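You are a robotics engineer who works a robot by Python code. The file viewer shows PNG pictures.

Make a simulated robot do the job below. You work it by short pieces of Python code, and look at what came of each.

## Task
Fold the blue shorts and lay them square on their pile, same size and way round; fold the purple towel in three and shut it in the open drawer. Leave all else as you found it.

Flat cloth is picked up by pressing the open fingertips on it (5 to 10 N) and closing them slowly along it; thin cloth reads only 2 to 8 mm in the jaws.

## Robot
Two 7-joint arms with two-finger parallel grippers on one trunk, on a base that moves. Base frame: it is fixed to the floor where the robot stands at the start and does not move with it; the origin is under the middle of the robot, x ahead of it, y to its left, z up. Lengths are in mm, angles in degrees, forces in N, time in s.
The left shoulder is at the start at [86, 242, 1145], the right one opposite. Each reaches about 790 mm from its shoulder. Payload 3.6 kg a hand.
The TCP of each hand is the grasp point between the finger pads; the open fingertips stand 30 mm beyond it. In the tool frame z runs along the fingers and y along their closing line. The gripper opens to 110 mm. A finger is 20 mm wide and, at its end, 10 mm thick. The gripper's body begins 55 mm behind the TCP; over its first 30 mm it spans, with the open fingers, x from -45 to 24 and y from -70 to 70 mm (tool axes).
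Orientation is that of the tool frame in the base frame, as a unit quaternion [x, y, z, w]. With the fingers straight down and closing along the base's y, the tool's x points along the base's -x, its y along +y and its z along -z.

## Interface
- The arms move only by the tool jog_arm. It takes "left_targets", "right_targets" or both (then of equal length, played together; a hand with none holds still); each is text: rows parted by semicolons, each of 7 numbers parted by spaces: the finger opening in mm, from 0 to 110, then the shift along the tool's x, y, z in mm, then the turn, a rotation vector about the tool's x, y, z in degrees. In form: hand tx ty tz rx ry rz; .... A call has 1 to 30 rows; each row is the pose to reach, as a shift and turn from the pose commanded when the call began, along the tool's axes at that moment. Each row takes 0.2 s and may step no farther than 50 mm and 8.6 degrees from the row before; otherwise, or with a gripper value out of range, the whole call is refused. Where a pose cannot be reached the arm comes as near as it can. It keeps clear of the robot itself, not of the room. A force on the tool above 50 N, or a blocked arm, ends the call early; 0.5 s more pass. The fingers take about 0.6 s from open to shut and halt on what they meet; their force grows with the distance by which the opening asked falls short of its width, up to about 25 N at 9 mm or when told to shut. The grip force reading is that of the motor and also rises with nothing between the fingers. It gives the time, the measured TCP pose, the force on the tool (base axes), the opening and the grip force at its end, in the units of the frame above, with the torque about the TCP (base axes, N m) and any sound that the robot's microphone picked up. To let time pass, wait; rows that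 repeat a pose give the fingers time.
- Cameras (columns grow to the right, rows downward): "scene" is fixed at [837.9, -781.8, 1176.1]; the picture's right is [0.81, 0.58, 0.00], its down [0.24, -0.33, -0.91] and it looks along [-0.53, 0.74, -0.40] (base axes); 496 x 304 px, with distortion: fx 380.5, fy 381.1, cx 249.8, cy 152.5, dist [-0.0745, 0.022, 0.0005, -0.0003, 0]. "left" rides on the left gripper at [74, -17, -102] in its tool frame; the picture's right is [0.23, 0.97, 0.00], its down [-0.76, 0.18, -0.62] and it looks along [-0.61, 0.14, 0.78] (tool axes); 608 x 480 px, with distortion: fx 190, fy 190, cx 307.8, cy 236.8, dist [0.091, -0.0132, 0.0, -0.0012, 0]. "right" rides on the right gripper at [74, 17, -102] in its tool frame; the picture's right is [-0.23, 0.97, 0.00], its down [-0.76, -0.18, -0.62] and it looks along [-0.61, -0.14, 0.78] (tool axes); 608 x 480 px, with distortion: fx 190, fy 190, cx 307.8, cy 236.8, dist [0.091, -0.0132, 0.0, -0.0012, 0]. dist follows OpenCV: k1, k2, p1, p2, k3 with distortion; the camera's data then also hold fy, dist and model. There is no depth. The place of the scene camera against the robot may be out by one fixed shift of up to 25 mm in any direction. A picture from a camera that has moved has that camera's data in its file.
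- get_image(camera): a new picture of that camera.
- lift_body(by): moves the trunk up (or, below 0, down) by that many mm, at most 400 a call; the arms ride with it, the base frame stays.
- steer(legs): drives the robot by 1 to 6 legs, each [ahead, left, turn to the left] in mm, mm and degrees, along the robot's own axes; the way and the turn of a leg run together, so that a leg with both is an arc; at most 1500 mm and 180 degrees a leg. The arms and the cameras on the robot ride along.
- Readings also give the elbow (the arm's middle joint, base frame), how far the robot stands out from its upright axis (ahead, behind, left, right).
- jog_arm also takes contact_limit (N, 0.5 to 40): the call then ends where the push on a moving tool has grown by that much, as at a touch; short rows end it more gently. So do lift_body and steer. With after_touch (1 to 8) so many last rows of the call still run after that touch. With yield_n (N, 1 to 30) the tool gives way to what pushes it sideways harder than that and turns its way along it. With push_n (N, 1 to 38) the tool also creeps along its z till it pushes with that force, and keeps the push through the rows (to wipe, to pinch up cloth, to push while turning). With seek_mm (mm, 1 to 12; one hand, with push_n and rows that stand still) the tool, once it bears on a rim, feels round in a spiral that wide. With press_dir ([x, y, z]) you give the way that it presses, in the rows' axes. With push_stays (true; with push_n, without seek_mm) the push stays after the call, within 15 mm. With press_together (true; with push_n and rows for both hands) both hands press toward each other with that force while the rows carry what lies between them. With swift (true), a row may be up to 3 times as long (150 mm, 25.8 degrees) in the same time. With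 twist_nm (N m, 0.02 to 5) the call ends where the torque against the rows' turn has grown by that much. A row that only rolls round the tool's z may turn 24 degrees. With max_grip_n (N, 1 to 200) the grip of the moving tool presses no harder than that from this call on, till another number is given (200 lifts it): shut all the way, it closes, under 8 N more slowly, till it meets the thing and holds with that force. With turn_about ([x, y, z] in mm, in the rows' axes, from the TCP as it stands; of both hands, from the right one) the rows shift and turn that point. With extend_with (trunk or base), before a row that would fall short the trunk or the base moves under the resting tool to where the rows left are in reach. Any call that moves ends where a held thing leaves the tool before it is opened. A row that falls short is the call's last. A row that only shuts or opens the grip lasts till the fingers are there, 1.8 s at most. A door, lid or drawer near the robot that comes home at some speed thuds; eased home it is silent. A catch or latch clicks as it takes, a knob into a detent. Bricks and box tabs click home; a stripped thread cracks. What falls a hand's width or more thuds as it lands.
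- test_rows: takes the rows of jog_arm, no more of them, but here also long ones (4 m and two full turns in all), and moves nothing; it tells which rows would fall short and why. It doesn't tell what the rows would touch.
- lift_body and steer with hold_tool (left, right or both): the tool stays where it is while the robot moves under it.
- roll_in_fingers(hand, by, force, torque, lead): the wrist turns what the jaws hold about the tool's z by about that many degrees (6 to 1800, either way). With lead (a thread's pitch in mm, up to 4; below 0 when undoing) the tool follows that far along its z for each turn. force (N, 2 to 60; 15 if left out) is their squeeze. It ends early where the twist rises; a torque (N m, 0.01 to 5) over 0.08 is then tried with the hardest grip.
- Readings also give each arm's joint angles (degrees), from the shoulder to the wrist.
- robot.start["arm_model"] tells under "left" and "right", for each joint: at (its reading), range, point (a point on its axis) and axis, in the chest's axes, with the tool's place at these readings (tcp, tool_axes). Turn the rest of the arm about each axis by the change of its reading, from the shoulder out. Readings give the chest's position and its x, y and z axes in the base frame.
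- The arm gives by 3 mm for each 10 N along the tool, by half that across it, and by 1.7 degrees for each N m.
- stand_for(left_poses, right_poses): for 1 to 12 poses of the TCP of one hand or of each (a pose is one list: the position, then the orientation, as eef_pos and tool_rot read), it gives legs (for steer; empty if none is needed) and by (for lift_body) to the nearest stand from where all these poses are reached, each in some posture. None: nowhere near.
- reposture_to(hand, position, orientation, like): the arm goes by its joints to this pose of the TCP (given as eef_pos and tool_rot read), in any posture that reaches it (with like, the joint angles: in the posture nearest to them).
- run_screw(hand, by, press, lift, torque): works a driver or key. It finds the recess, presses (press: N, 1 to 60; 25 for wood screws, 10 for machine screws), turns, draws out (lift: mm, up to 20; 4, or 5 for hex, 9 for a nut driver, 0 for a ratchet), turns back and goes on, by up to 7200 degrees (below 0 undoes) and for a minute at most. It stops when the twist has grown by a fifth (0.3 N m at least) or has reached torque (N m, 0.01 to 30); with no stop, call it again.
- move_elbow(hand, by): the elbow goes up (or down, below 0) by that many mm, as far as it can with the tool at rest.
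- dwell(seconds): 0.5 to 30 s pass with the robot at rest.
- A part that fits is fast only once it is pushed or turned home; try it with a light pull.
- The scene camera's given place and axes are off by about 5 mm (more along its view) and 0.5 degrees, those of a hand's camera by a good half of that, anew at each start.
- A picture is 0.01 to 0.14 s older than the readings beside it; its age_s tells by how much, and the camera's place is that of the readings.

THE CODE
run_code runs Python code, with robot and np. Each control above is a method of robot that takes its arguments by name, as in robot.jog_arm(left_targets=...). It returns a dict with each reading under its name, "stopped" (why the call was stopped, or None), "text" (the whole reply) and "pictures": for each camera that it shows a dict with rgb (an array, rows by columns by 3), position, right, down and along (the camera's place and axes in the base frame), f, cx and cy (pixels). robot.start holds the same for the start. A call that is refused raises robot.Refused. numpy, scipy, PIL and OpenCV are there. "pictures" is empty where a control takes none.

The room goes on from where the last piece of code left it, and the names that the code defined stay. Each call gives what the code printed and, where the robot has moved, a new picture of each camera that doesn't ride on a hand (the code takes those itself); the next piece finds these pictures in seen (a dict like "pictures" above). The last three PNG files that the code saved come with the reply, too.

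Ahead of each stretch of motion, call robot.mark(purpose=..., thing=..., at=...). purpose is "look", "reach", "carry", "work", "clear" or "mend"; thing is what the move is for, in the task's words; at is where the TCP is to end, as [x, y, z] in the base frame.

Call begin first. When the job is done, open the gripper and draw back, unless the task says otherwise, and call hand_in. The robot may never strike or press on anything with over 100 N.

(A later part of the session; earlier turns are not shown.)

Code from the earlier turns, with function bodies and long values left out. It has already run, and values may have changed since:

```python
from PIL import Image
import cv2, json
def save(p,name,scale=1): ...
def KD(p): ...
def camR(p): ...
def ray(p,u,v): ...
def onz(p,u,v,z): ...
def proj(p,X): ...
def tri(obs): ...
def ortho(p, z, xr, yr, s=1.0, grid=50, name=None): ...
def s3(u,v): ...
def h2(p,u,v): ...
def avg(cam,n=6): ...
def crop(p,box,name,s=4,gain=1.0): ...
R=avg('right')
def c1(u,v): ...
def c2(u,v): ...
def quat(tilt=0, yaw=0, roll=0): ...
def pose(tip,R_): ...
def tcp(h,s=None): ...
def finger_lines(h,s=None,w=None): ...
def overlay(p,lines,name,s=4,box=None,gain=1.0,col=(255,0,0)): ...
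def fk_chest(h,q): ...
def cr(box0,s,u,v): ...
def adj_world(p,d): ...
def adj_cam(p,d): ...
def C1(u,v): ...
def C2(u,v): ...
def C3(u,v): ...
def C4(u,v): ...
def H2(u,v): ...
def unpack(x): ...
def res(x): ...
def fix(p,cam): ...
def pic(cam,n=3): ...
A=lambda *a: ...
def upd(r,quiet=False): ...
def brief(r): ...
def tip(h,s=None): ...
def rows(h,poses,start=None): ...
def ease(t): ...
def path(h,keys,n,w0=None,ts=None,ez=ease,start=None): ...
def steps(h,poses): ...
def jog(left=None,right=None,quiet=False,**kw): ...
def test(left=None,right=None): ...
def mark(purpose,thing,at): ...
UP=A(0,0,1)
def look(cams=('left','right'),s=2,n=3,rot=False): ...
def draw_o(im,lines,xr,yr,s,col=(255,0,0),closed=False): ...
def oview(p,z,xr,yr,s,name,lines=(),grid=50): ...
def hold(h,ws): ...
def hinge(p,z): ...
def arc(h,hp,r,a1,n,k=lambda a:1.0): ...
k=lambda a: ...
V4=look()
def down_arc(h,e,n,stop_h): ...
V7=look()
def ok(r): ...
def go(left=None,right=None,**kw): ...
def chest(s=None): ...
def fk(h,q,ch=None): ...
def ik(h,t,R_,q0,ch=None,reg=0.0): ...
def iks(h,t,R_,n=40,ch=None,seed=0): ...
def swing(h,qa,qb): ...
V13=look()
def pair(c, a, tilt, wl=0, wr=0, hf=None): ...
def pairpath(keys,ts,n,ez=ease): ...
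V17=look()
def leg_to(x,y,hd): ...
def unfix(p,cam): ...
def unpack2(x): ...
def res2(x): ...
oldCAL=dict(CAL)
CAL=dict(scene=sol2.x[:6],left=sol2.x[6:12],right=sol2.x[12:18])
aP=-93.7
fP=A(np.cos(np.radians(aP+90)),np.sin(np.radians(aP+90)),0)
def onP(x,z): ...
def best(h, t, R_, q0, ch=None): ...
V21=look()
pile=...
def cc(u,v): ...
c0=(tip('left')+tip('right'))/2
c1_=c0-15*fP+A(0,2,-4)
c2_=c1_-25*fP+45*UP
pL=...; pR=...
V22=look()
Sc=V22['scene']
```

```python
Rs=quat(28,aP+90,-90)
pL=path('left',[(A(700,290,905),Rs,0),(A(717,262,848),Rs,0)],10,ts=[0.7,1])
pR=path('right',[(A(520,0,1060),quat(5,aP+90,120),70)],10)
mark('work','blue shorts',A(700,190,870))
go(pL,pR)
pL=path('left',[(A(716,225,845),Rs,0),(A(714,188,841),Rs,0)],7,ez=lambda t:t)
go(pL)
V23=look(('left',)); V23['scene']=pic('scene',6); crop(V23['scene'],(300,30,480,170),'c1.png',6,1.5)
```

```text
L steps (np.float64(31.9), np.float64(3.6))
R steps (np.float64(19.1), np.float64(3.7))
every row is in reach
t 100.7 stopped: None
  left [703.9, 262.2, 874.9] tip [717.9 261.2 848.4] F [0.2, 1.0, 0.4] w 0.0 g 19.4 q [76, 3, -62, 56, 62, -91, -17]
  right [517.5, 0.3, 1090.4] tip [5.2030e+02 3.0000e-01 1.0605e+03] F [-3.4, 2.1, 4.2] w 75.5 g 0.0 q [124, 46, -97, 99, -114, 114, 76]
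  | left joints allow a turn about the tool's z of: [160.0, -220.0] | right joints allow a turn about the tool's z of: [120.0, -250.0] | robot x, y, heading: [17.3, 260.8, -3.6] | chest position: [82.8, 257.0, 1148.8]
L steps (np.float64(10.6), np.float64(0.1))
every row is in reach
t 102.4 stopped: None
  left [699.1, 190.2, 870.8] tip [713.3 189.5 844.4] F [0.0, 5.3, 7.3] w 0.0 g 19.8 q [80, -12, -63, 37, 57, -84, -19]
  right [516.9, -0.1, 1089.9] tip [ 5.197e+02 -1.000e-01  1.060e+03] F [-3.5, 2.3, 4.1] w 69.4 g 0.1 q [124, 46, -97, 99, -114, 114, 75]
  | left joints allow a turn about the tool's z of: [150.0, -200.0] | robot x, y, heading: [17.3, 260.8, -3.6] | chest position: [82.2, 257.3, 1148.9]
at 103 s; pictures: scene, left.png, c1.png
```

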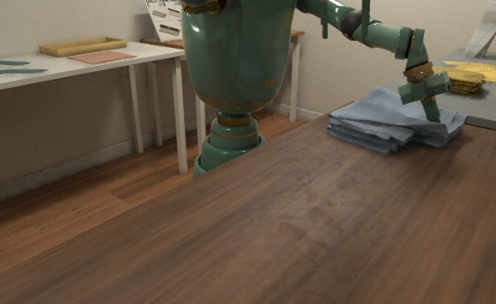

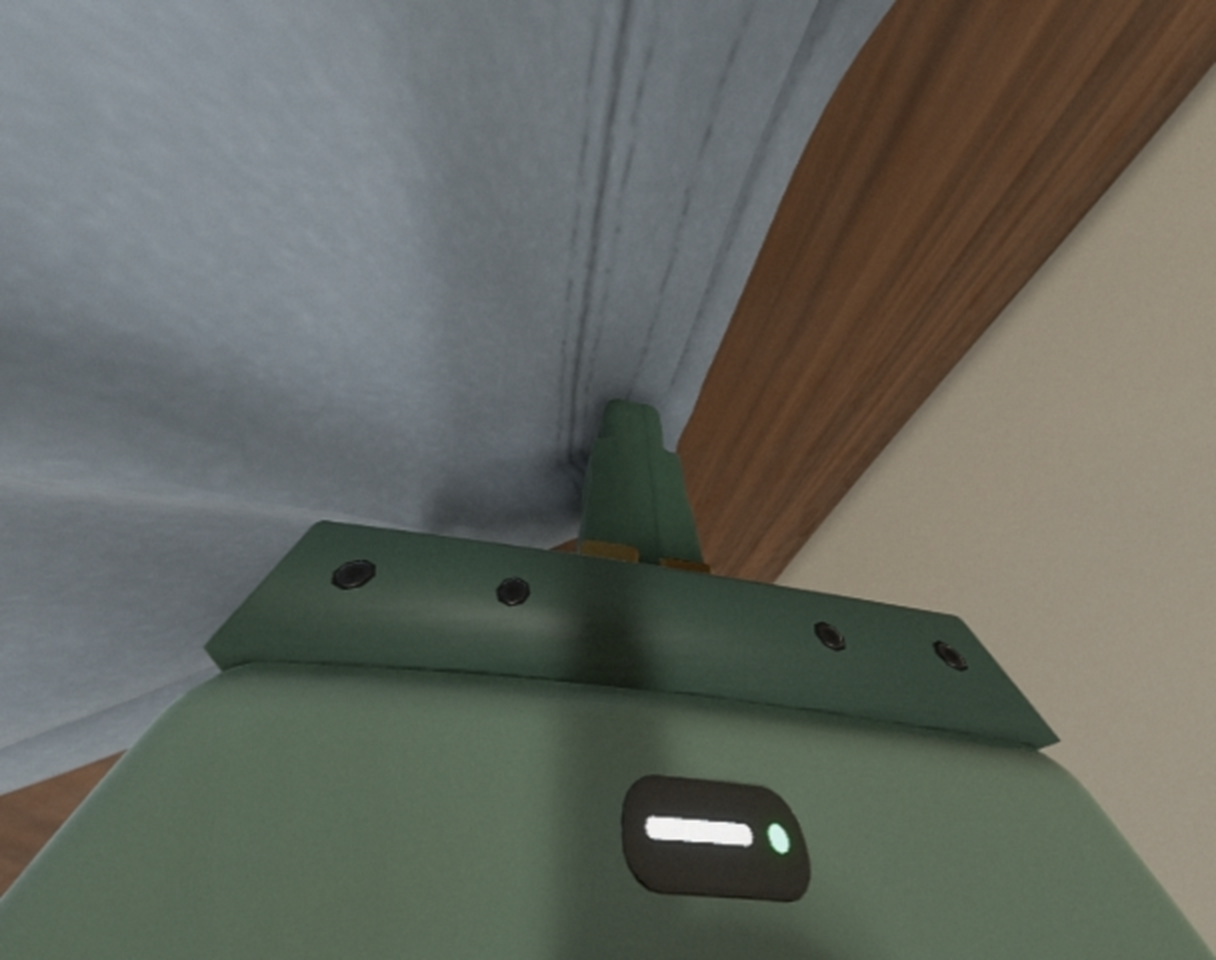

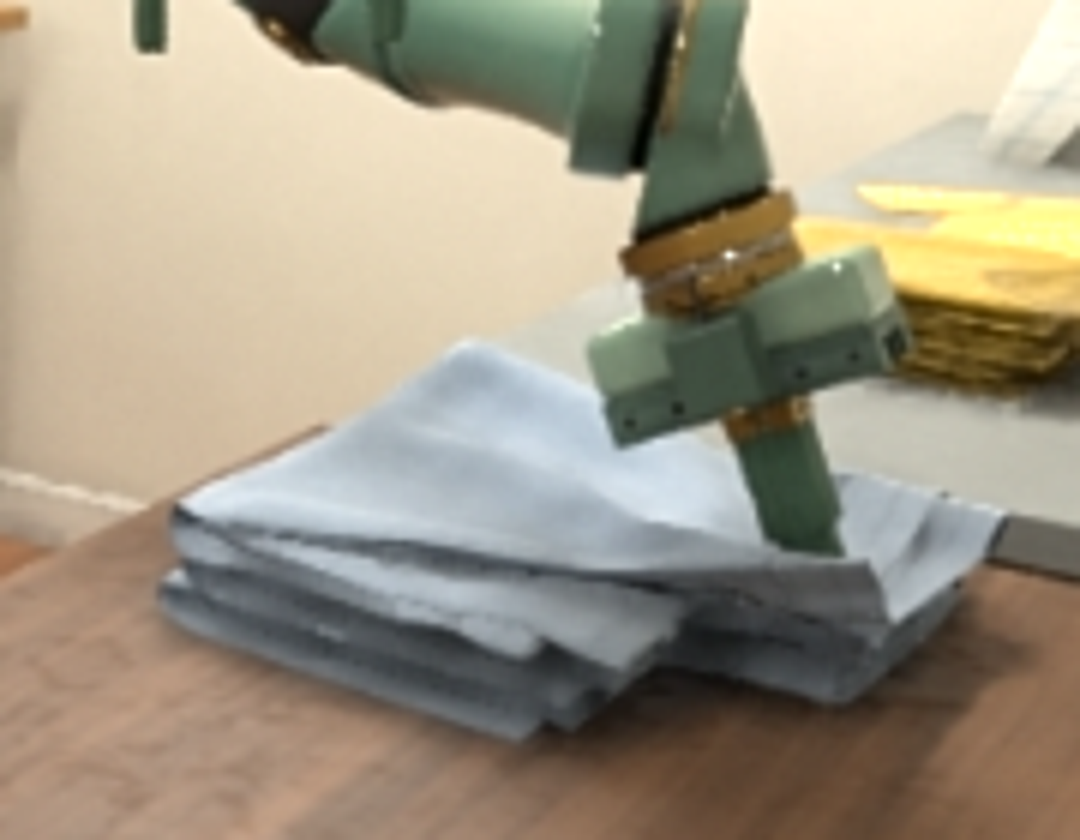

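```python
a=tip('left')
pL=path('left',[(a+A(0,2,30),Rs,0),(A(690,290,925),Rs,0)],7,ts=[0.35,1])
mark('mend','blue shorts',A(700,310,870))
go(pL)
V24=look(('left',)); V24['scene']=pic('scene',6); crop(V24['scene'],(300,30,480,170),'c1.png',6,1.5)
oview(V24['left'],846,(400,850),(0,450),2.0,'o_l.png',[pile]);
```

```text
L steps (np.float64(32.8), np.float64(0.2))
every row is in reach
t 104.5 stopped: None
  left [677.0, 290.1, 947.6] tip [690.9 289.1 921.1] F [0.2, 0.7, 0.2] w 0.0 g 19.3 q [77, 10, -56, 75, 72, -111, -7]
  right [517.3, -0.6, 1089.6] tip [ 5.2000e+02 -6.0000e-01  1.0597e+03] F [-3.2, 1.9, 4.0] w 69.4 g 0.1 q [124, 46, -97, 99, -114, 114, 75]
  | left joints allow a turn about the tool's z of: [170.0, -210.0] | robot x, y, heading: [17.3, 260.7, -3.6] | chest position: [83.3, 256.9, 1149.0]
at 105 s; pictures: scene, left.png, c1.png, o_l.png
```

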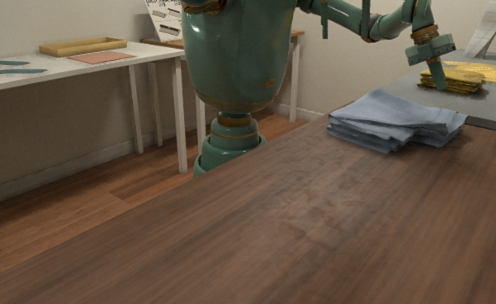

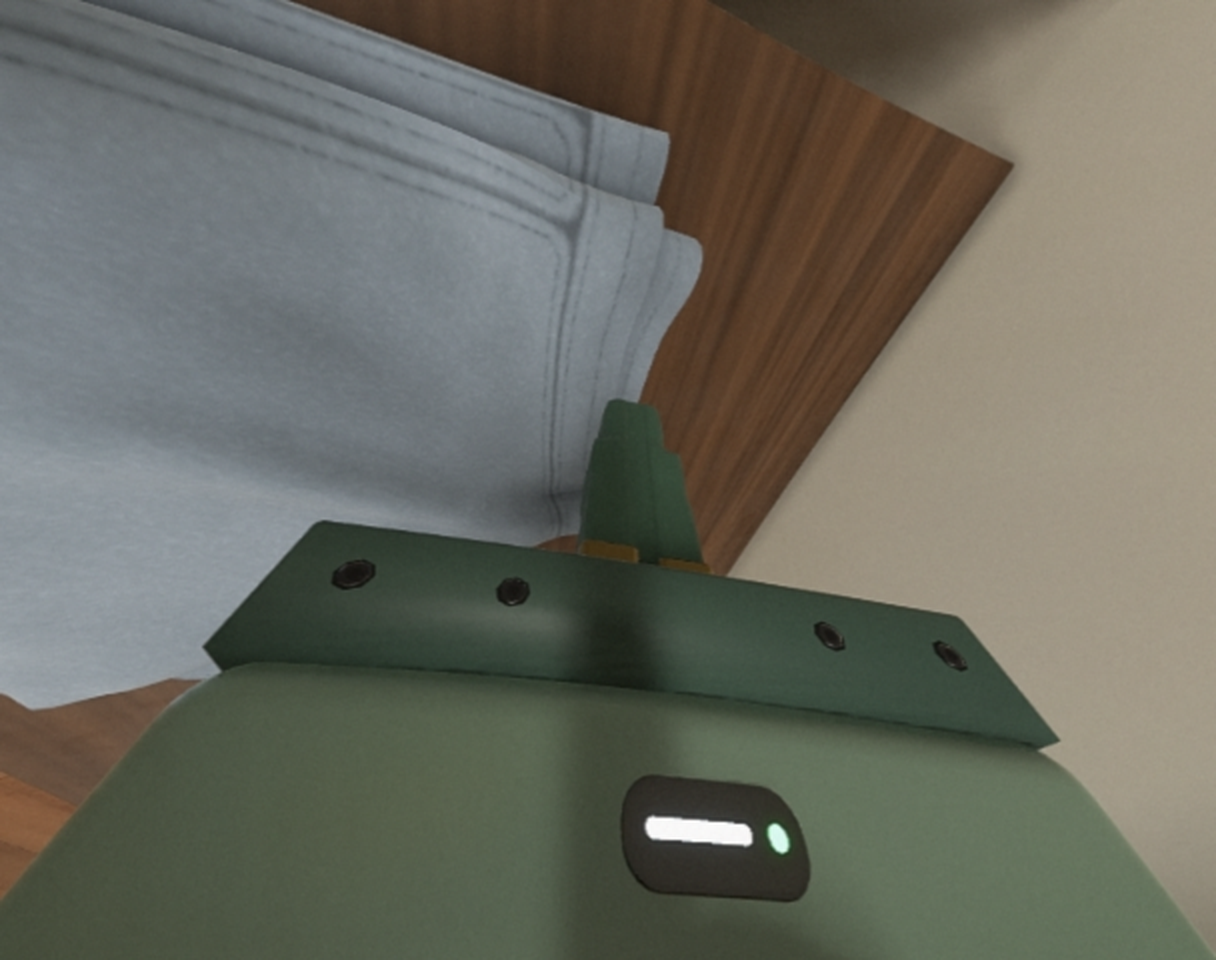

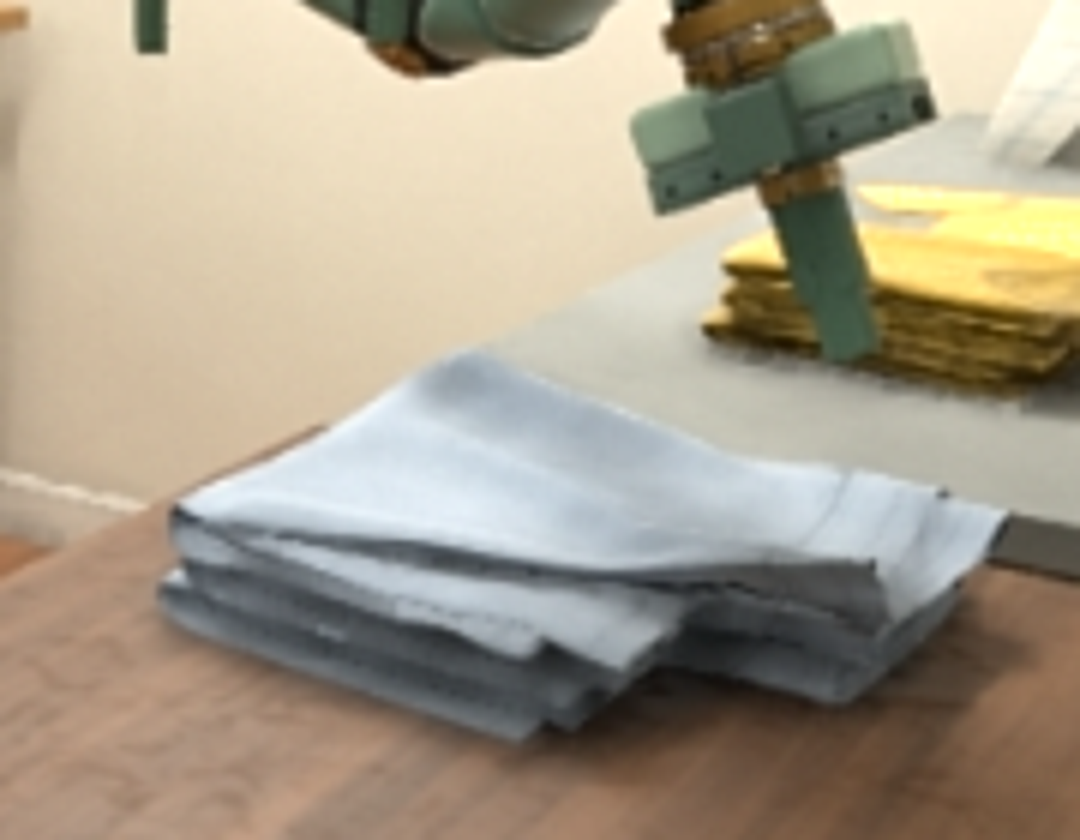

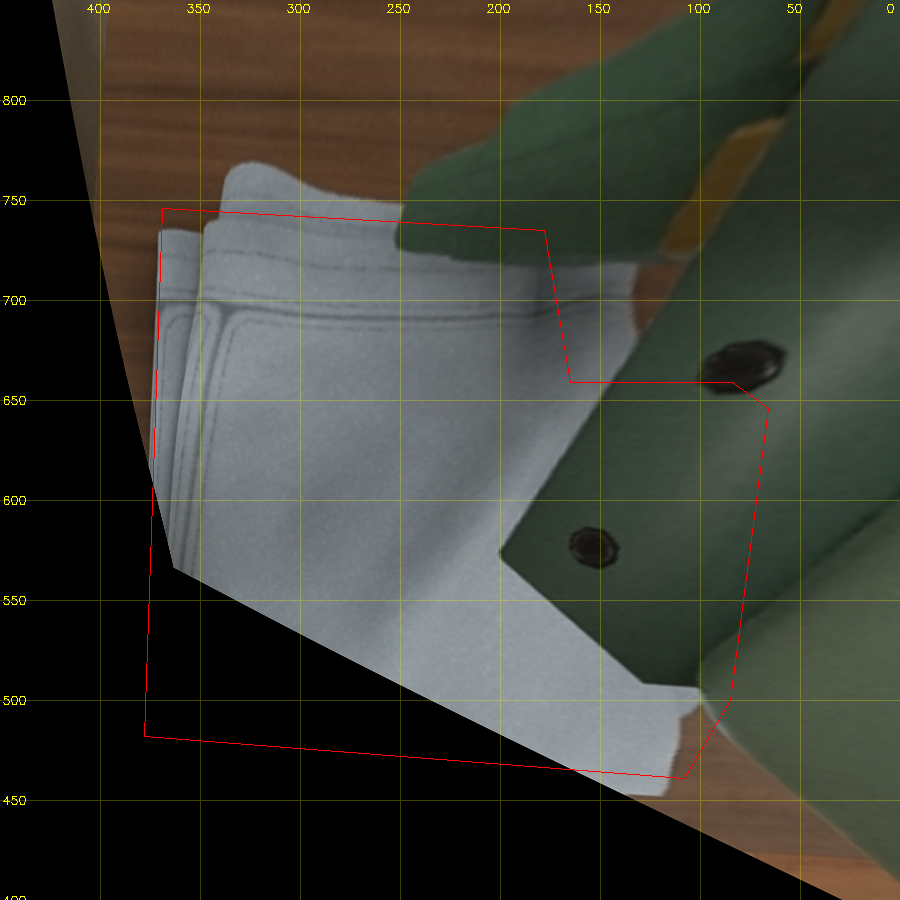

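```python
pL=path('left',[(A(716,302,856),Rs,0),(A(717,303,845),Rs,0)],6,ts=[0.65,1])
go(pL)
```

```text
L steps (np.float64(23.2), np.float64(0.1))
every row is in reach
t 106.0 stopped: None
  left [703.0, 303.5, 871.7] tip [717.  302.5 845.2] F [0.1, 0.4, 1.5] w 0.0 g 19.5 q [73, 9, -58, 64, 62, -94, -18]
  right [517.1, -0.5, 1089.8] tip [ 5.1990e+02 -5.0000e-01  1.0599e+03] F [-3.2, 2.4, 4.0] w 69.4 g 0.1 q [124, 46, -97, 99, -114, 114, 75]
  | left joints allow a turn about the tool's z of: [160.0, -220.0] | robot x, y, heading: [17.3, 260.8, -3.6] | chest position: [83.1, 257.0, 1149.1]
at 106 s; pictures: scene
```

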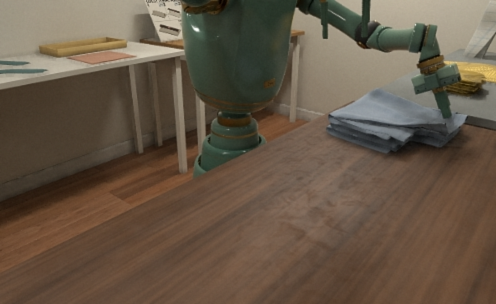

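```python
pL=path('left',[(A(716.5,305,843.3),Rs,0),(A(704,338,843.3),Rs,0)],7,ts=[0.2,1],ez=lambda t:t)
go(pL)
V25=look(('left',)); V25['scene']=pic('scene',6); crop(V25['scene'],(300,30,480,170),'c1.png',6,1.5)
oview(V25['left'],846,(400,850),(0,450),2.0,'o_l.png',[pile]);
```

```text
L steps (np.float64(9.3), np.float64(0.3))
every row is in reach
t 107.8 stopped: None
  left [690.2, 338.0, 870.7] tip [704.3 337.1 844.3] F [0.8, -0.7, 2.3] w 0.0 g 19.7 q [70, 16, -57, 73, 64, -96, -16]
  right [517.1, -0.5, 1089.8] tip [ 5.1990e+02 -5.0000e-01  1.0599e+03] F [-3.0, 2.0, 4.0] w 69.4 g 0.1 q [124, 46, -97, 99, -114, 114, 75]
  | left joints allow a turn about the tool's z of: [160.0, -230.0] | robot x, y, heading: [17.3, 260.8, -3.6] | chest position: [83.1, 257.0, 1149.1]
at 108 s; pictures: scene, left.png, c1.png, o_l.png
```

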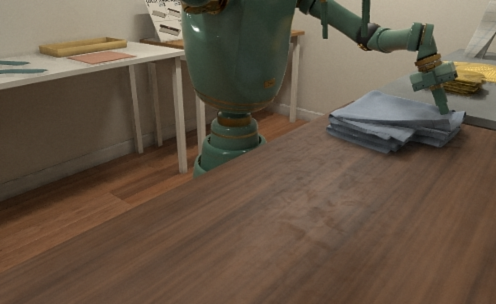

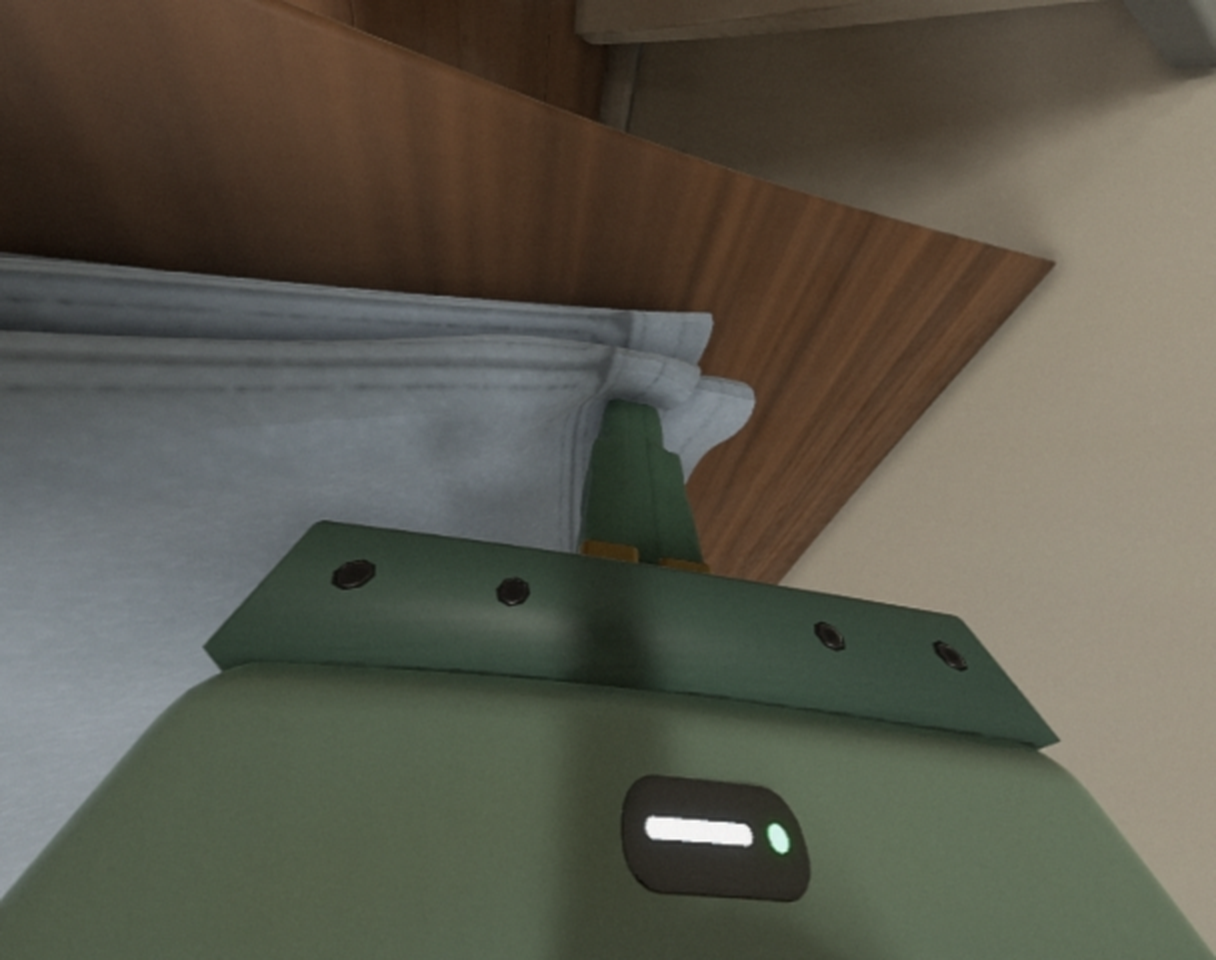

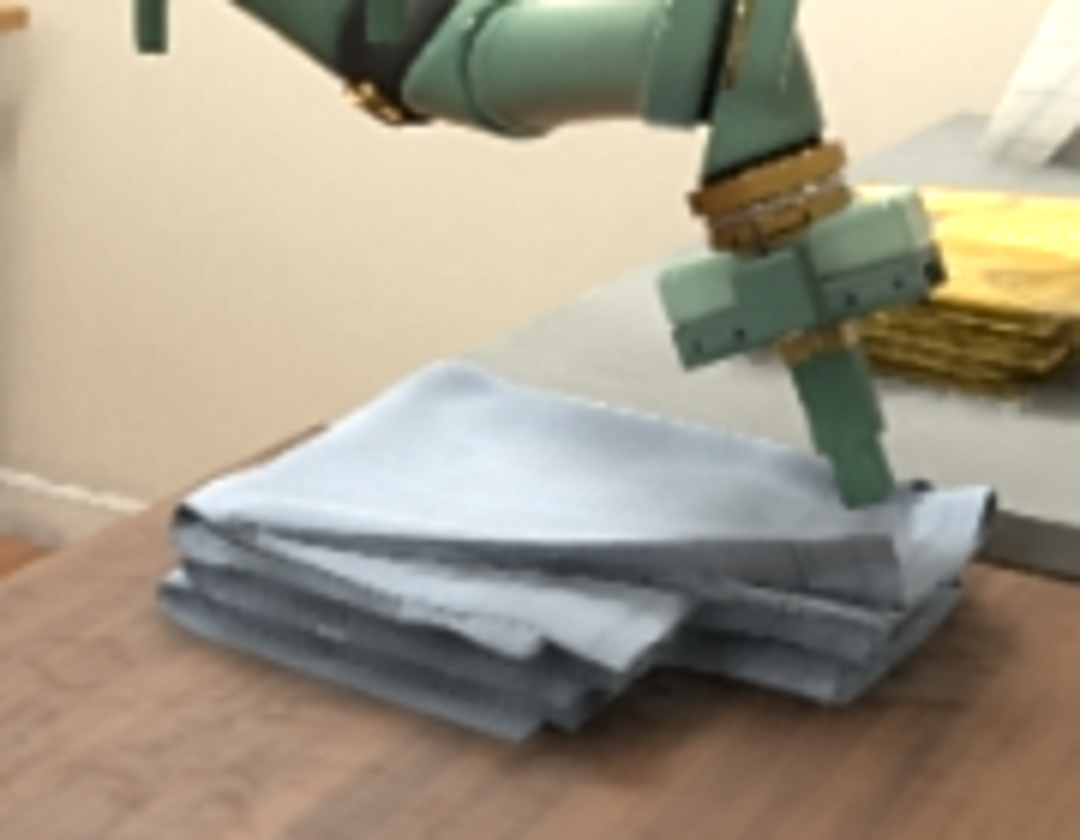

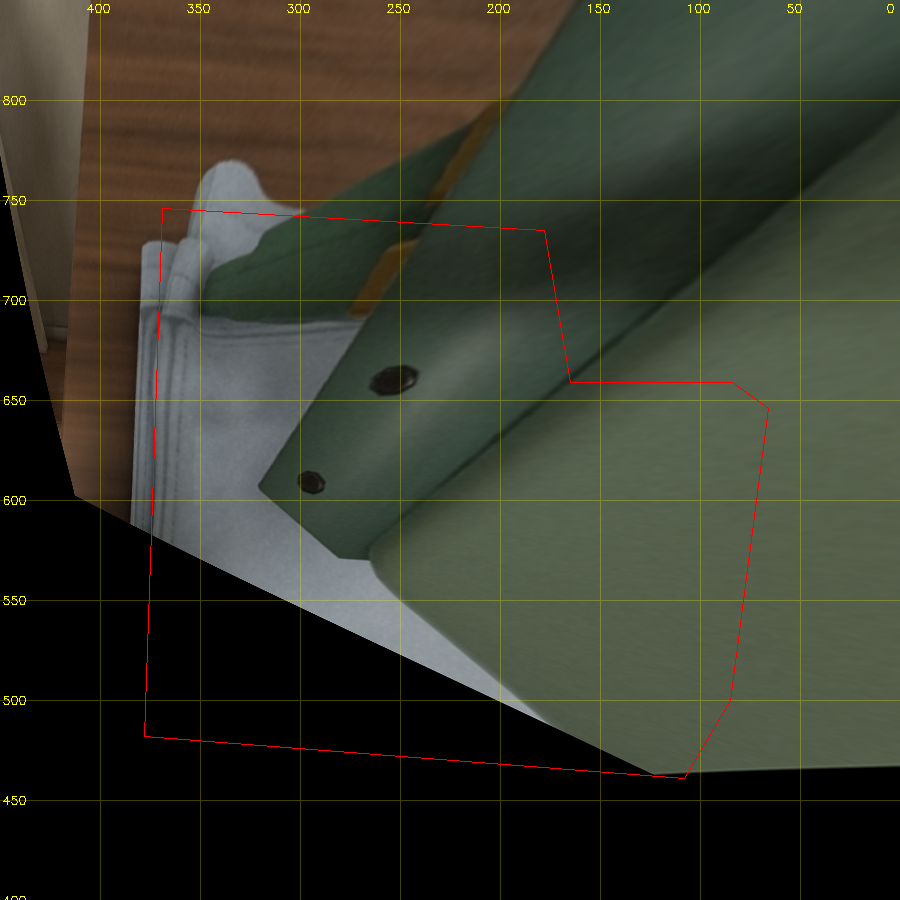

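```python
pL=path('left',[(A(703,340,842.5),Rs,0),(A(699,352,842.5),Rs,0)],4,ts=[0.3,1],ez=lambda t:t)
go(pL)
a=tip('left')
mark('clear','blue shorts',A(540,320,1070))
go(path('left',[(a+A(-4,0,35),Rs,0),(A(545,325,1040),quat(5,aP+90,-90),60)],11,ts=[0.25,1]))
V26=look(('left',)); V26['scene']=pic('scene',6); crop(V26['scene'],(300,30,480,170),'c1.png',6,1.5)
oview(V26['left'],848,(400,850),(0,450),2.0,'o_l.png',[pile]);
```

```text
L steps (np.float64(5.4), np.float64(0.2))
every row is in reach
t 108.9 stopped: None
  left [684.2, 352.7, 869.8] tip [698.3 351.8 843.4] F [1.3, -1.7, 4.3] w 0.0 g 19.5 q [69, 18, -57, 76, 64, -97, -16]
  right [517.0, -0.6, 1089.7] tip [ 5.1980e+02 -6.0000e-01  1.0598e+03] F [-3.0, 2.1, 3.8] w 69.4 g 0.0 q [124, 46, -97, 99, -114, 114, 75]
  | left joints allow a turn about the tool's z of: [160.0, -230.0] | robot x, y, heading: [17.3, 260.7, -3.6] | chest position: [83.0, 256.8, 1149.1]
L steps (np.float64(34.5), np.float64(3.5))
every row is in reach
t 111.6 stopped: None
  left [544.0, 326.3, 1069.0] tip [ 546.5  326.1 1039.1] F [0.4, 0.3, -0.2] w 59.8 g 0.0 q [102, 23, -70, 92, 140, -138, 30]
  right [517.3, -0.3, 1089.6] tip [ 5.2000e+02 -3.0000e-01  1.0597e+03] F [-3.1, 2.1, 3.8] w 69.4 g 0.0 q [124, 46, -97, 99, -114, 114, 75]
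  | left joints allow a turn about the tool's z of: [220.0, -200.0] | robot x, y, heading: [17.3, 260.8, -3.6] | chest position: [83.4, 257.1, 1148.9]
at 112 s; pictures: scene, left.png, c1.png, o_l.png
```

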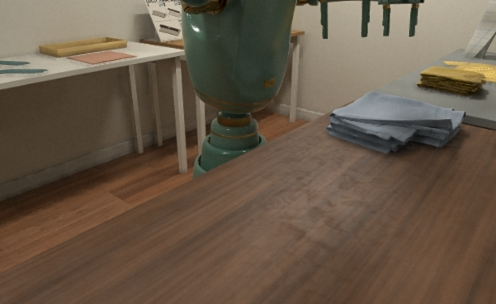

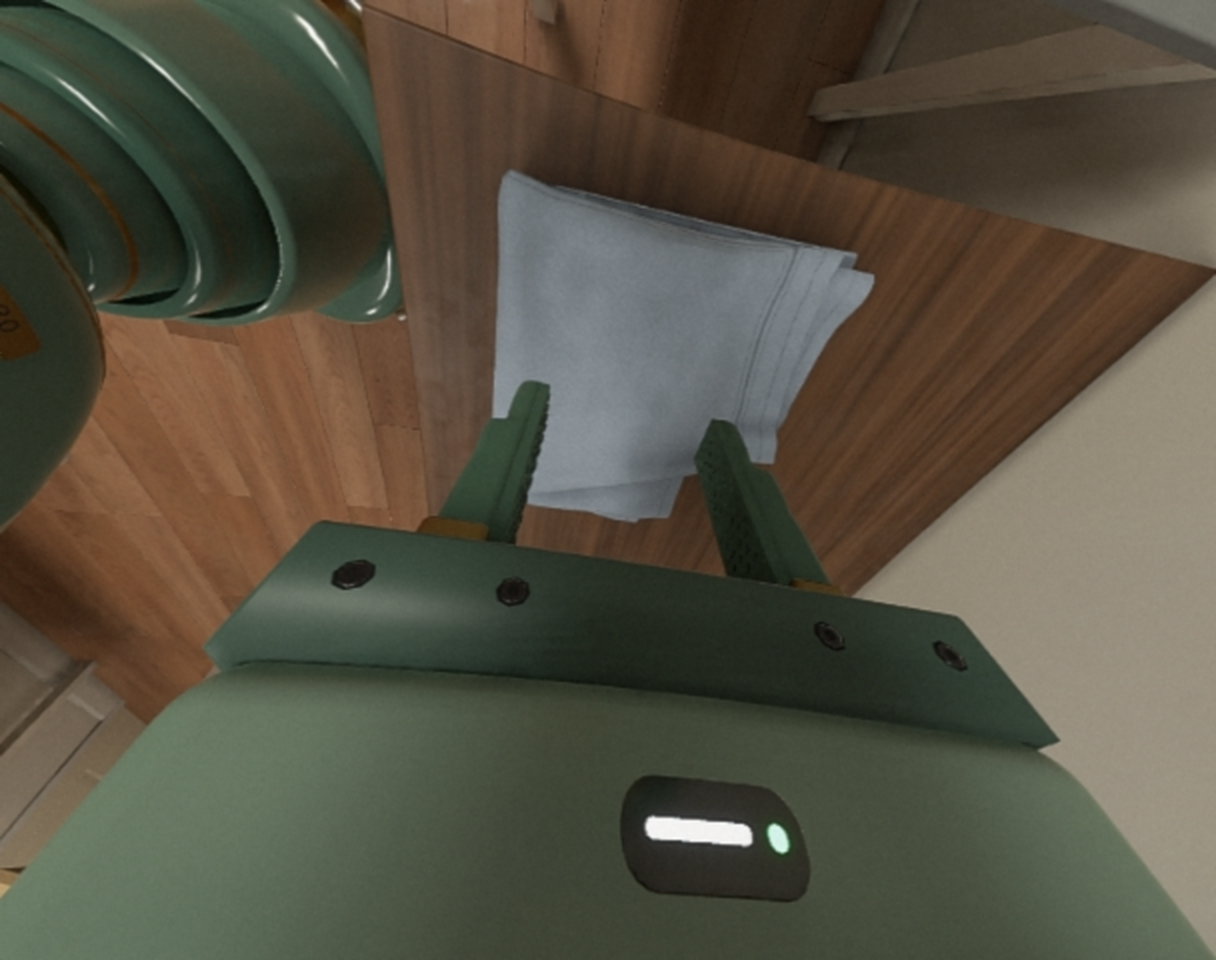

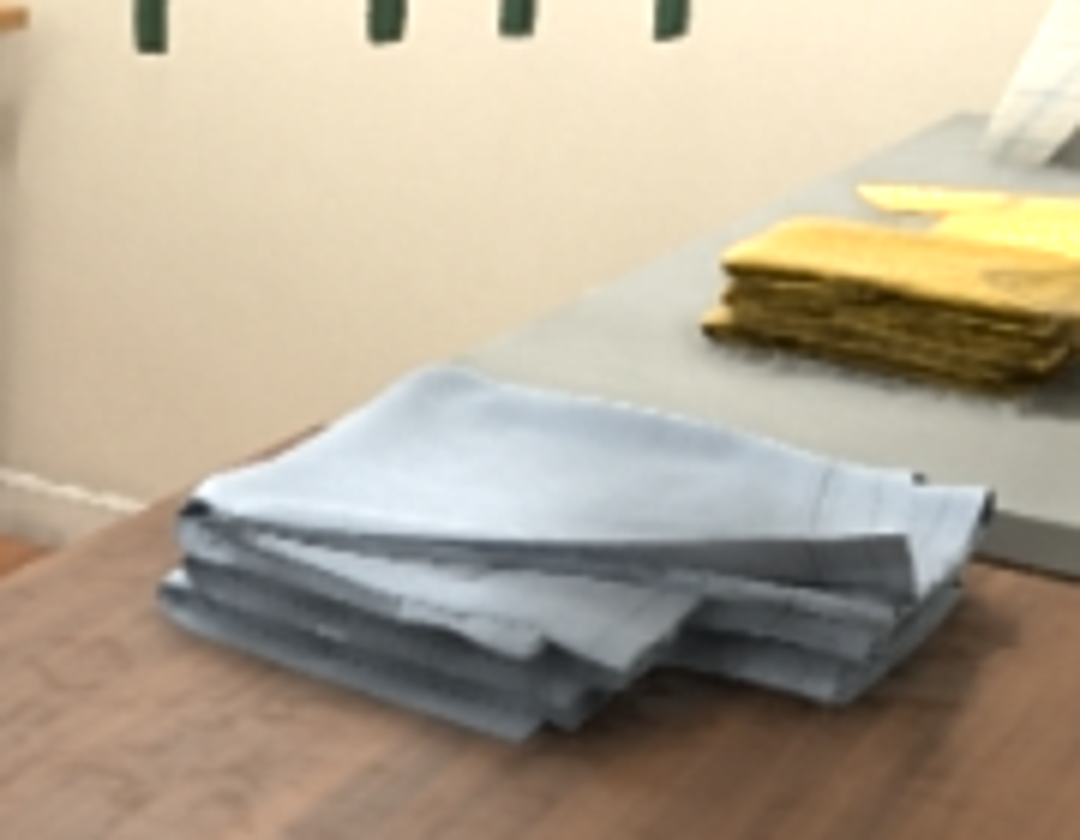

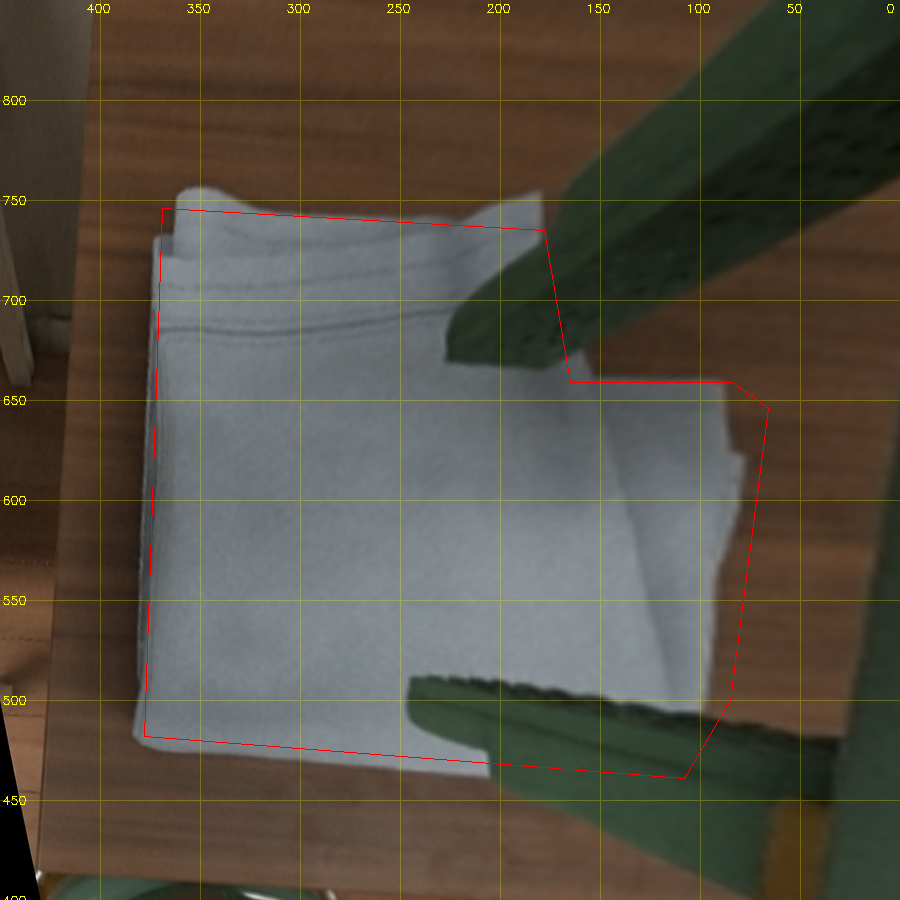

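```python
def refix(p,cam):
    global CAL
    c=CAL; CAL=oldCAL; q=unfix(p,cam); CAL=c; return fix(q,cam)
l17=refix(V17['left'],'left'); r4=refix(V4['right'],'right'); r7=refix(V7['right'],'right'); l13=refix(V13['left'],'left'); R0=fix(R,'right')
print('front bottom-left',tri([(l17,*H2(135,532)),(r4,*H2(489,515)),(r7,*H2(489,515))]))
crop(l17,(0,250,120,400),'c1.png',7,1.3)
crop(l13,(0,380,60,440),'c2.png',8,1.3)
X=tri([(l17,*H2(135,532)),(r4,*H2(489,515))])[0]
for uv in [(5,655),(78,768)]:
    o,d=ray(l17,*H2(*uv))
    print(uv,[ (o+d*(z-o[2])/d[2]).round() for z in (300,400,500,600,700)])
oview(r7,800,(400,900),(-1050,-550),2.0,'o_r.png');
```

```text
front bottom-left (array([    6.48477792, -1076.37250375,   436.34582623]), [5.2, 2.1, 4.6])
(5, 655) [array([ -475., -1894.,   300.]), array([ -359., -1698.,   400.]), array([ -242., -1503.,   500.]), array([ -125., -1308.,   600.]), array([   -9., -1113.,   700.])]
(78, 768) [array([ -525., -2842.,   300.]), array([ -403., -2548.,   400.]), array([ -281., -2254.,   500.]), array([ -159., -1960.,   600.]), array([  -38., -1666.,   700.])]
at 112 s; pictures: c1.png, c2.png, o_r.png
```

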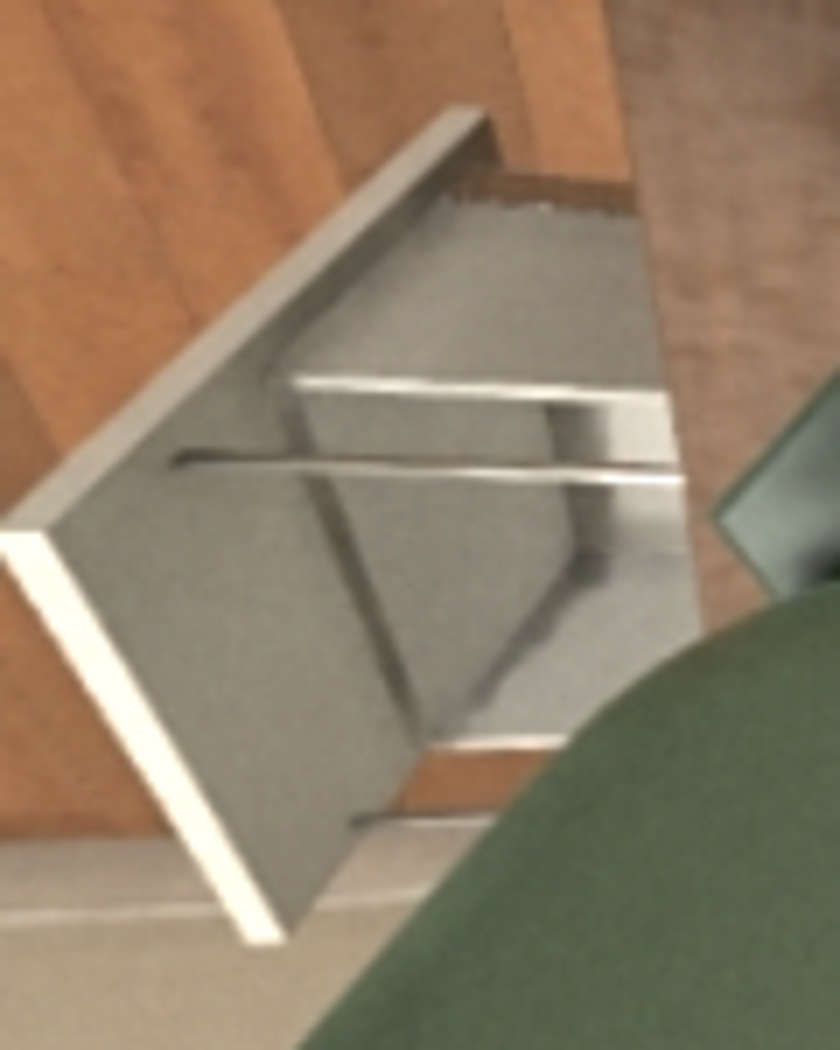

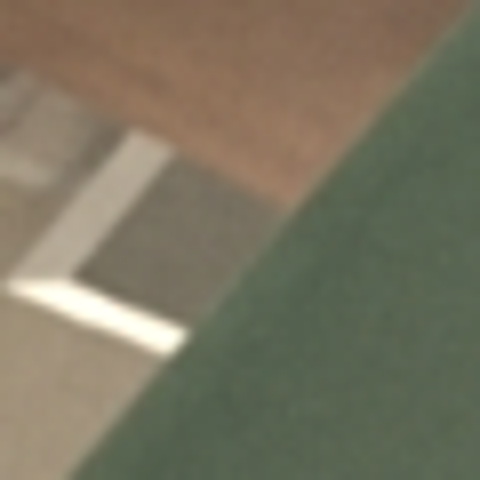

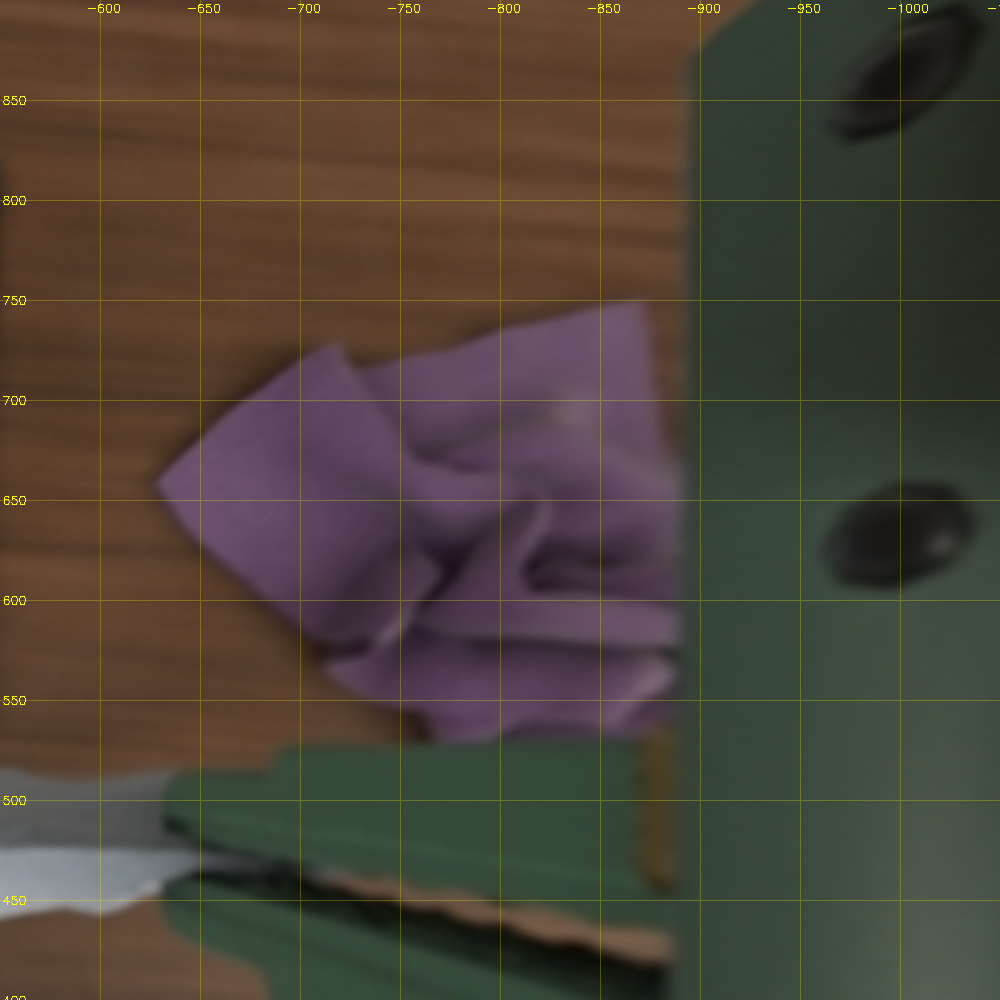

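```python
lg=leg_to(10,-700,-4.3); print(lg)
mark('reach','purple towel',A(545,-640,1070))
upd(robot.steer(legs=[lg]))
T1=look(n=6)
```

```text
[np.float64(58.9), np.float64(-959.0), -0.7]
t 117.1 stopped: None
  left [544.1, -596.4, 1068.1] tip [ 546.6 -596.5 1038.2] F [0.4, 0.6, -0.1] w 59.8 g 0.1 q [102, 24, -71, 92, 140, -138, 30]
  right [516.1, -923.1, 1089.7] tip [ 518.8 -923.1 1059.8] F [-3.3, 1.9, 4.0] w 69.4 g 0.0 q [124, 46, -97, 99, -114, 114, 75]
  | robot x, y, heading: [14.9, -654.6, -3.8] | chest position: [82.9, -664.4, 1148.9]
at 117 s; pictures: scene, left.png, right.png
```

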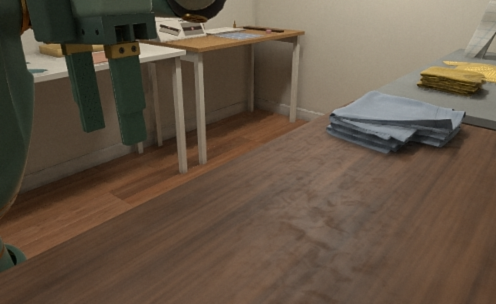

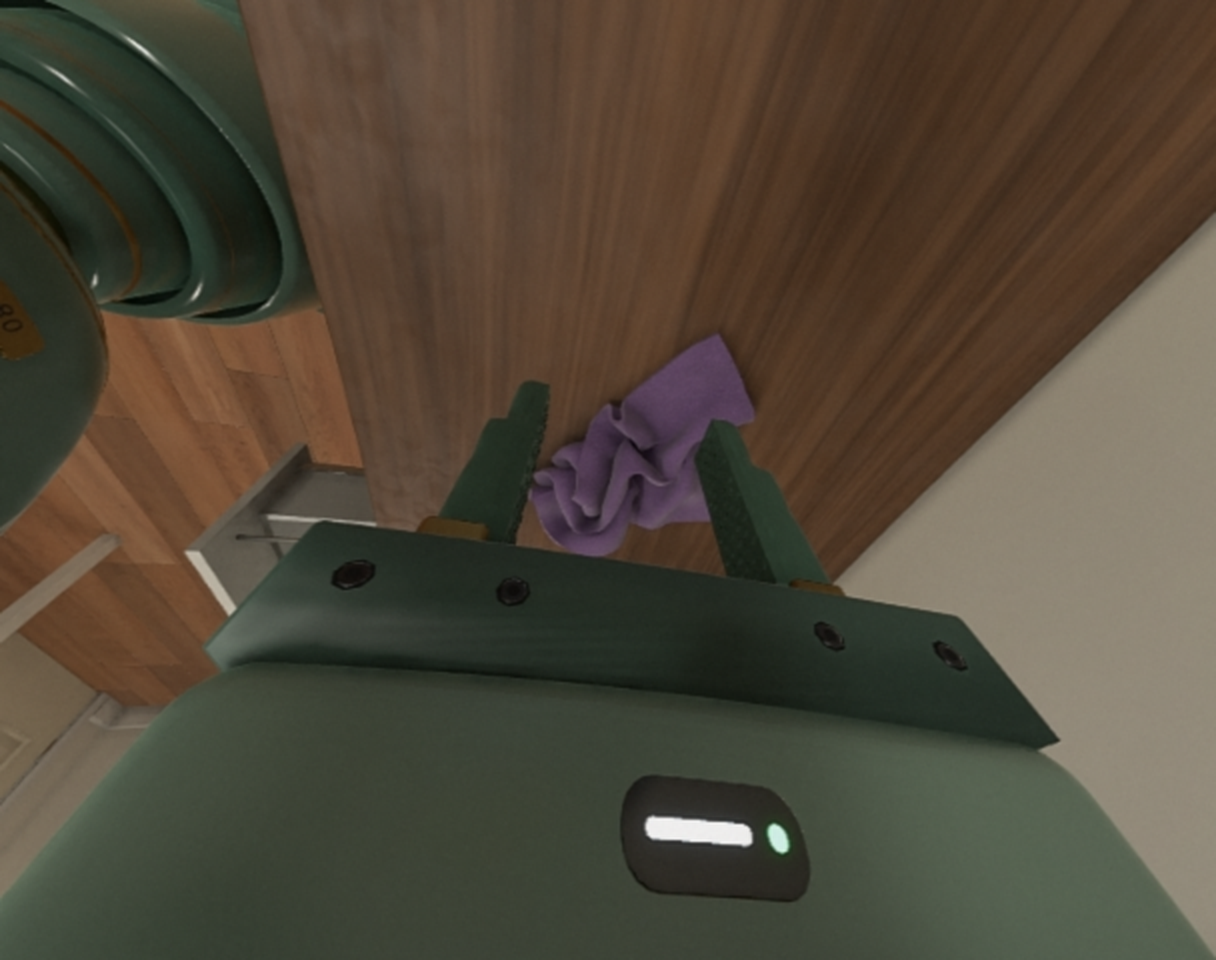

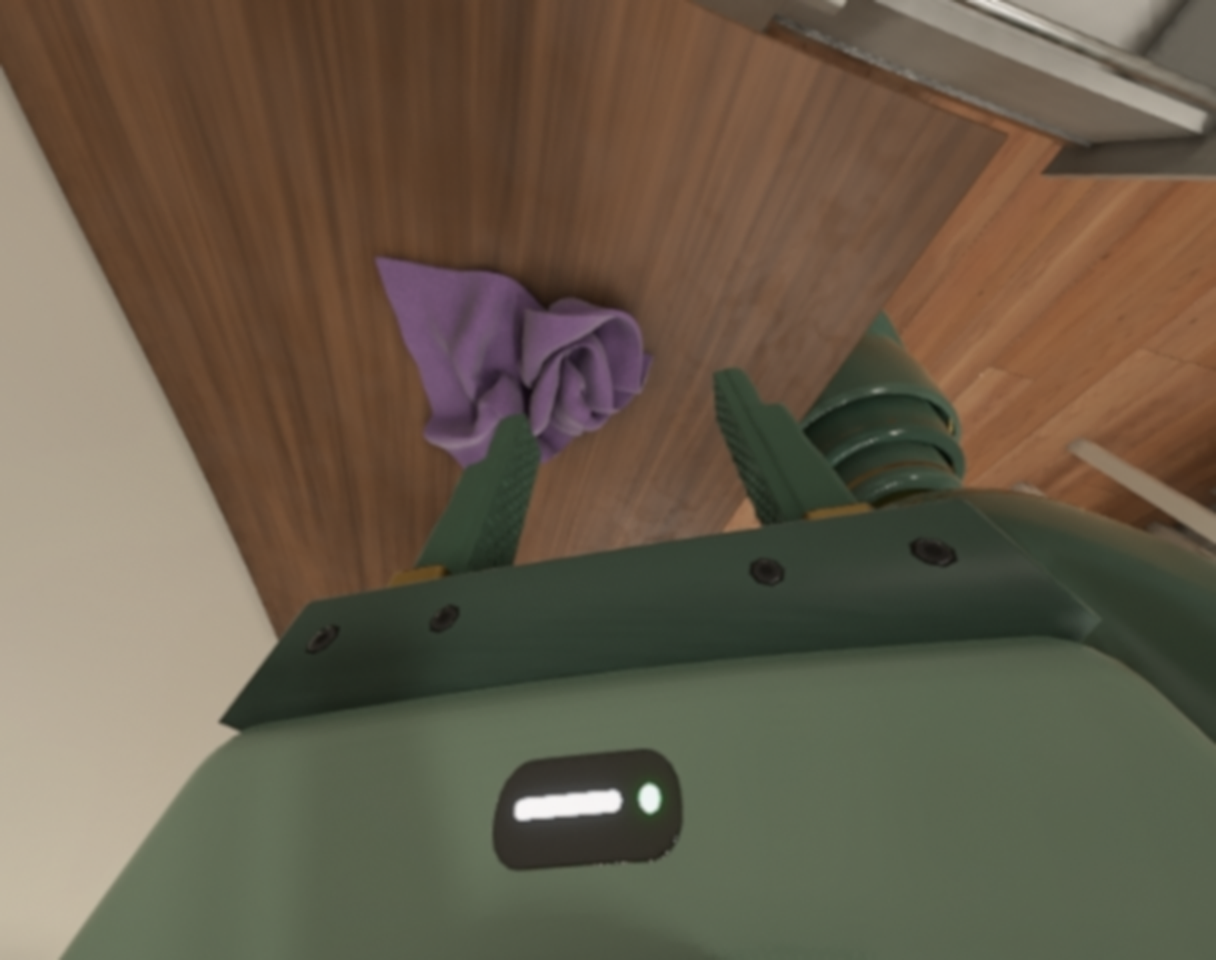

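```python
T1={c:pic(c,12) for c in('left','right')}
def enh(im,g=1.8):
    a=im.astype(float); a=np.clip(a*g,0,255); b=cv2.GaussianBlur(a,(0,0),5); return np.clip(a+1.0*(a-b),0,255).astype(np.uint8)
for c in('left','right'):
    im=ortho(T1[c],803,(440,800),(-960,-590),2.8,grid=0); Image.fromarray(enh(im)).save('o_%s.png'%c[0])
im=ortho(r7,803,(440,800),(-960,-590),2.8,grid=0); Image.fromarray(enh(im,1.6)).save('o_s.png')
print(T1['left']['position'],T1['right']['position'])
```

```text
[ 521.02767248 -521.24740027 1162.51787646] [ 525.15861379 -994.60817058 1188.8913938 ]
at 117 s; pictures: o_l.png, o_r.png, o_s.png
```

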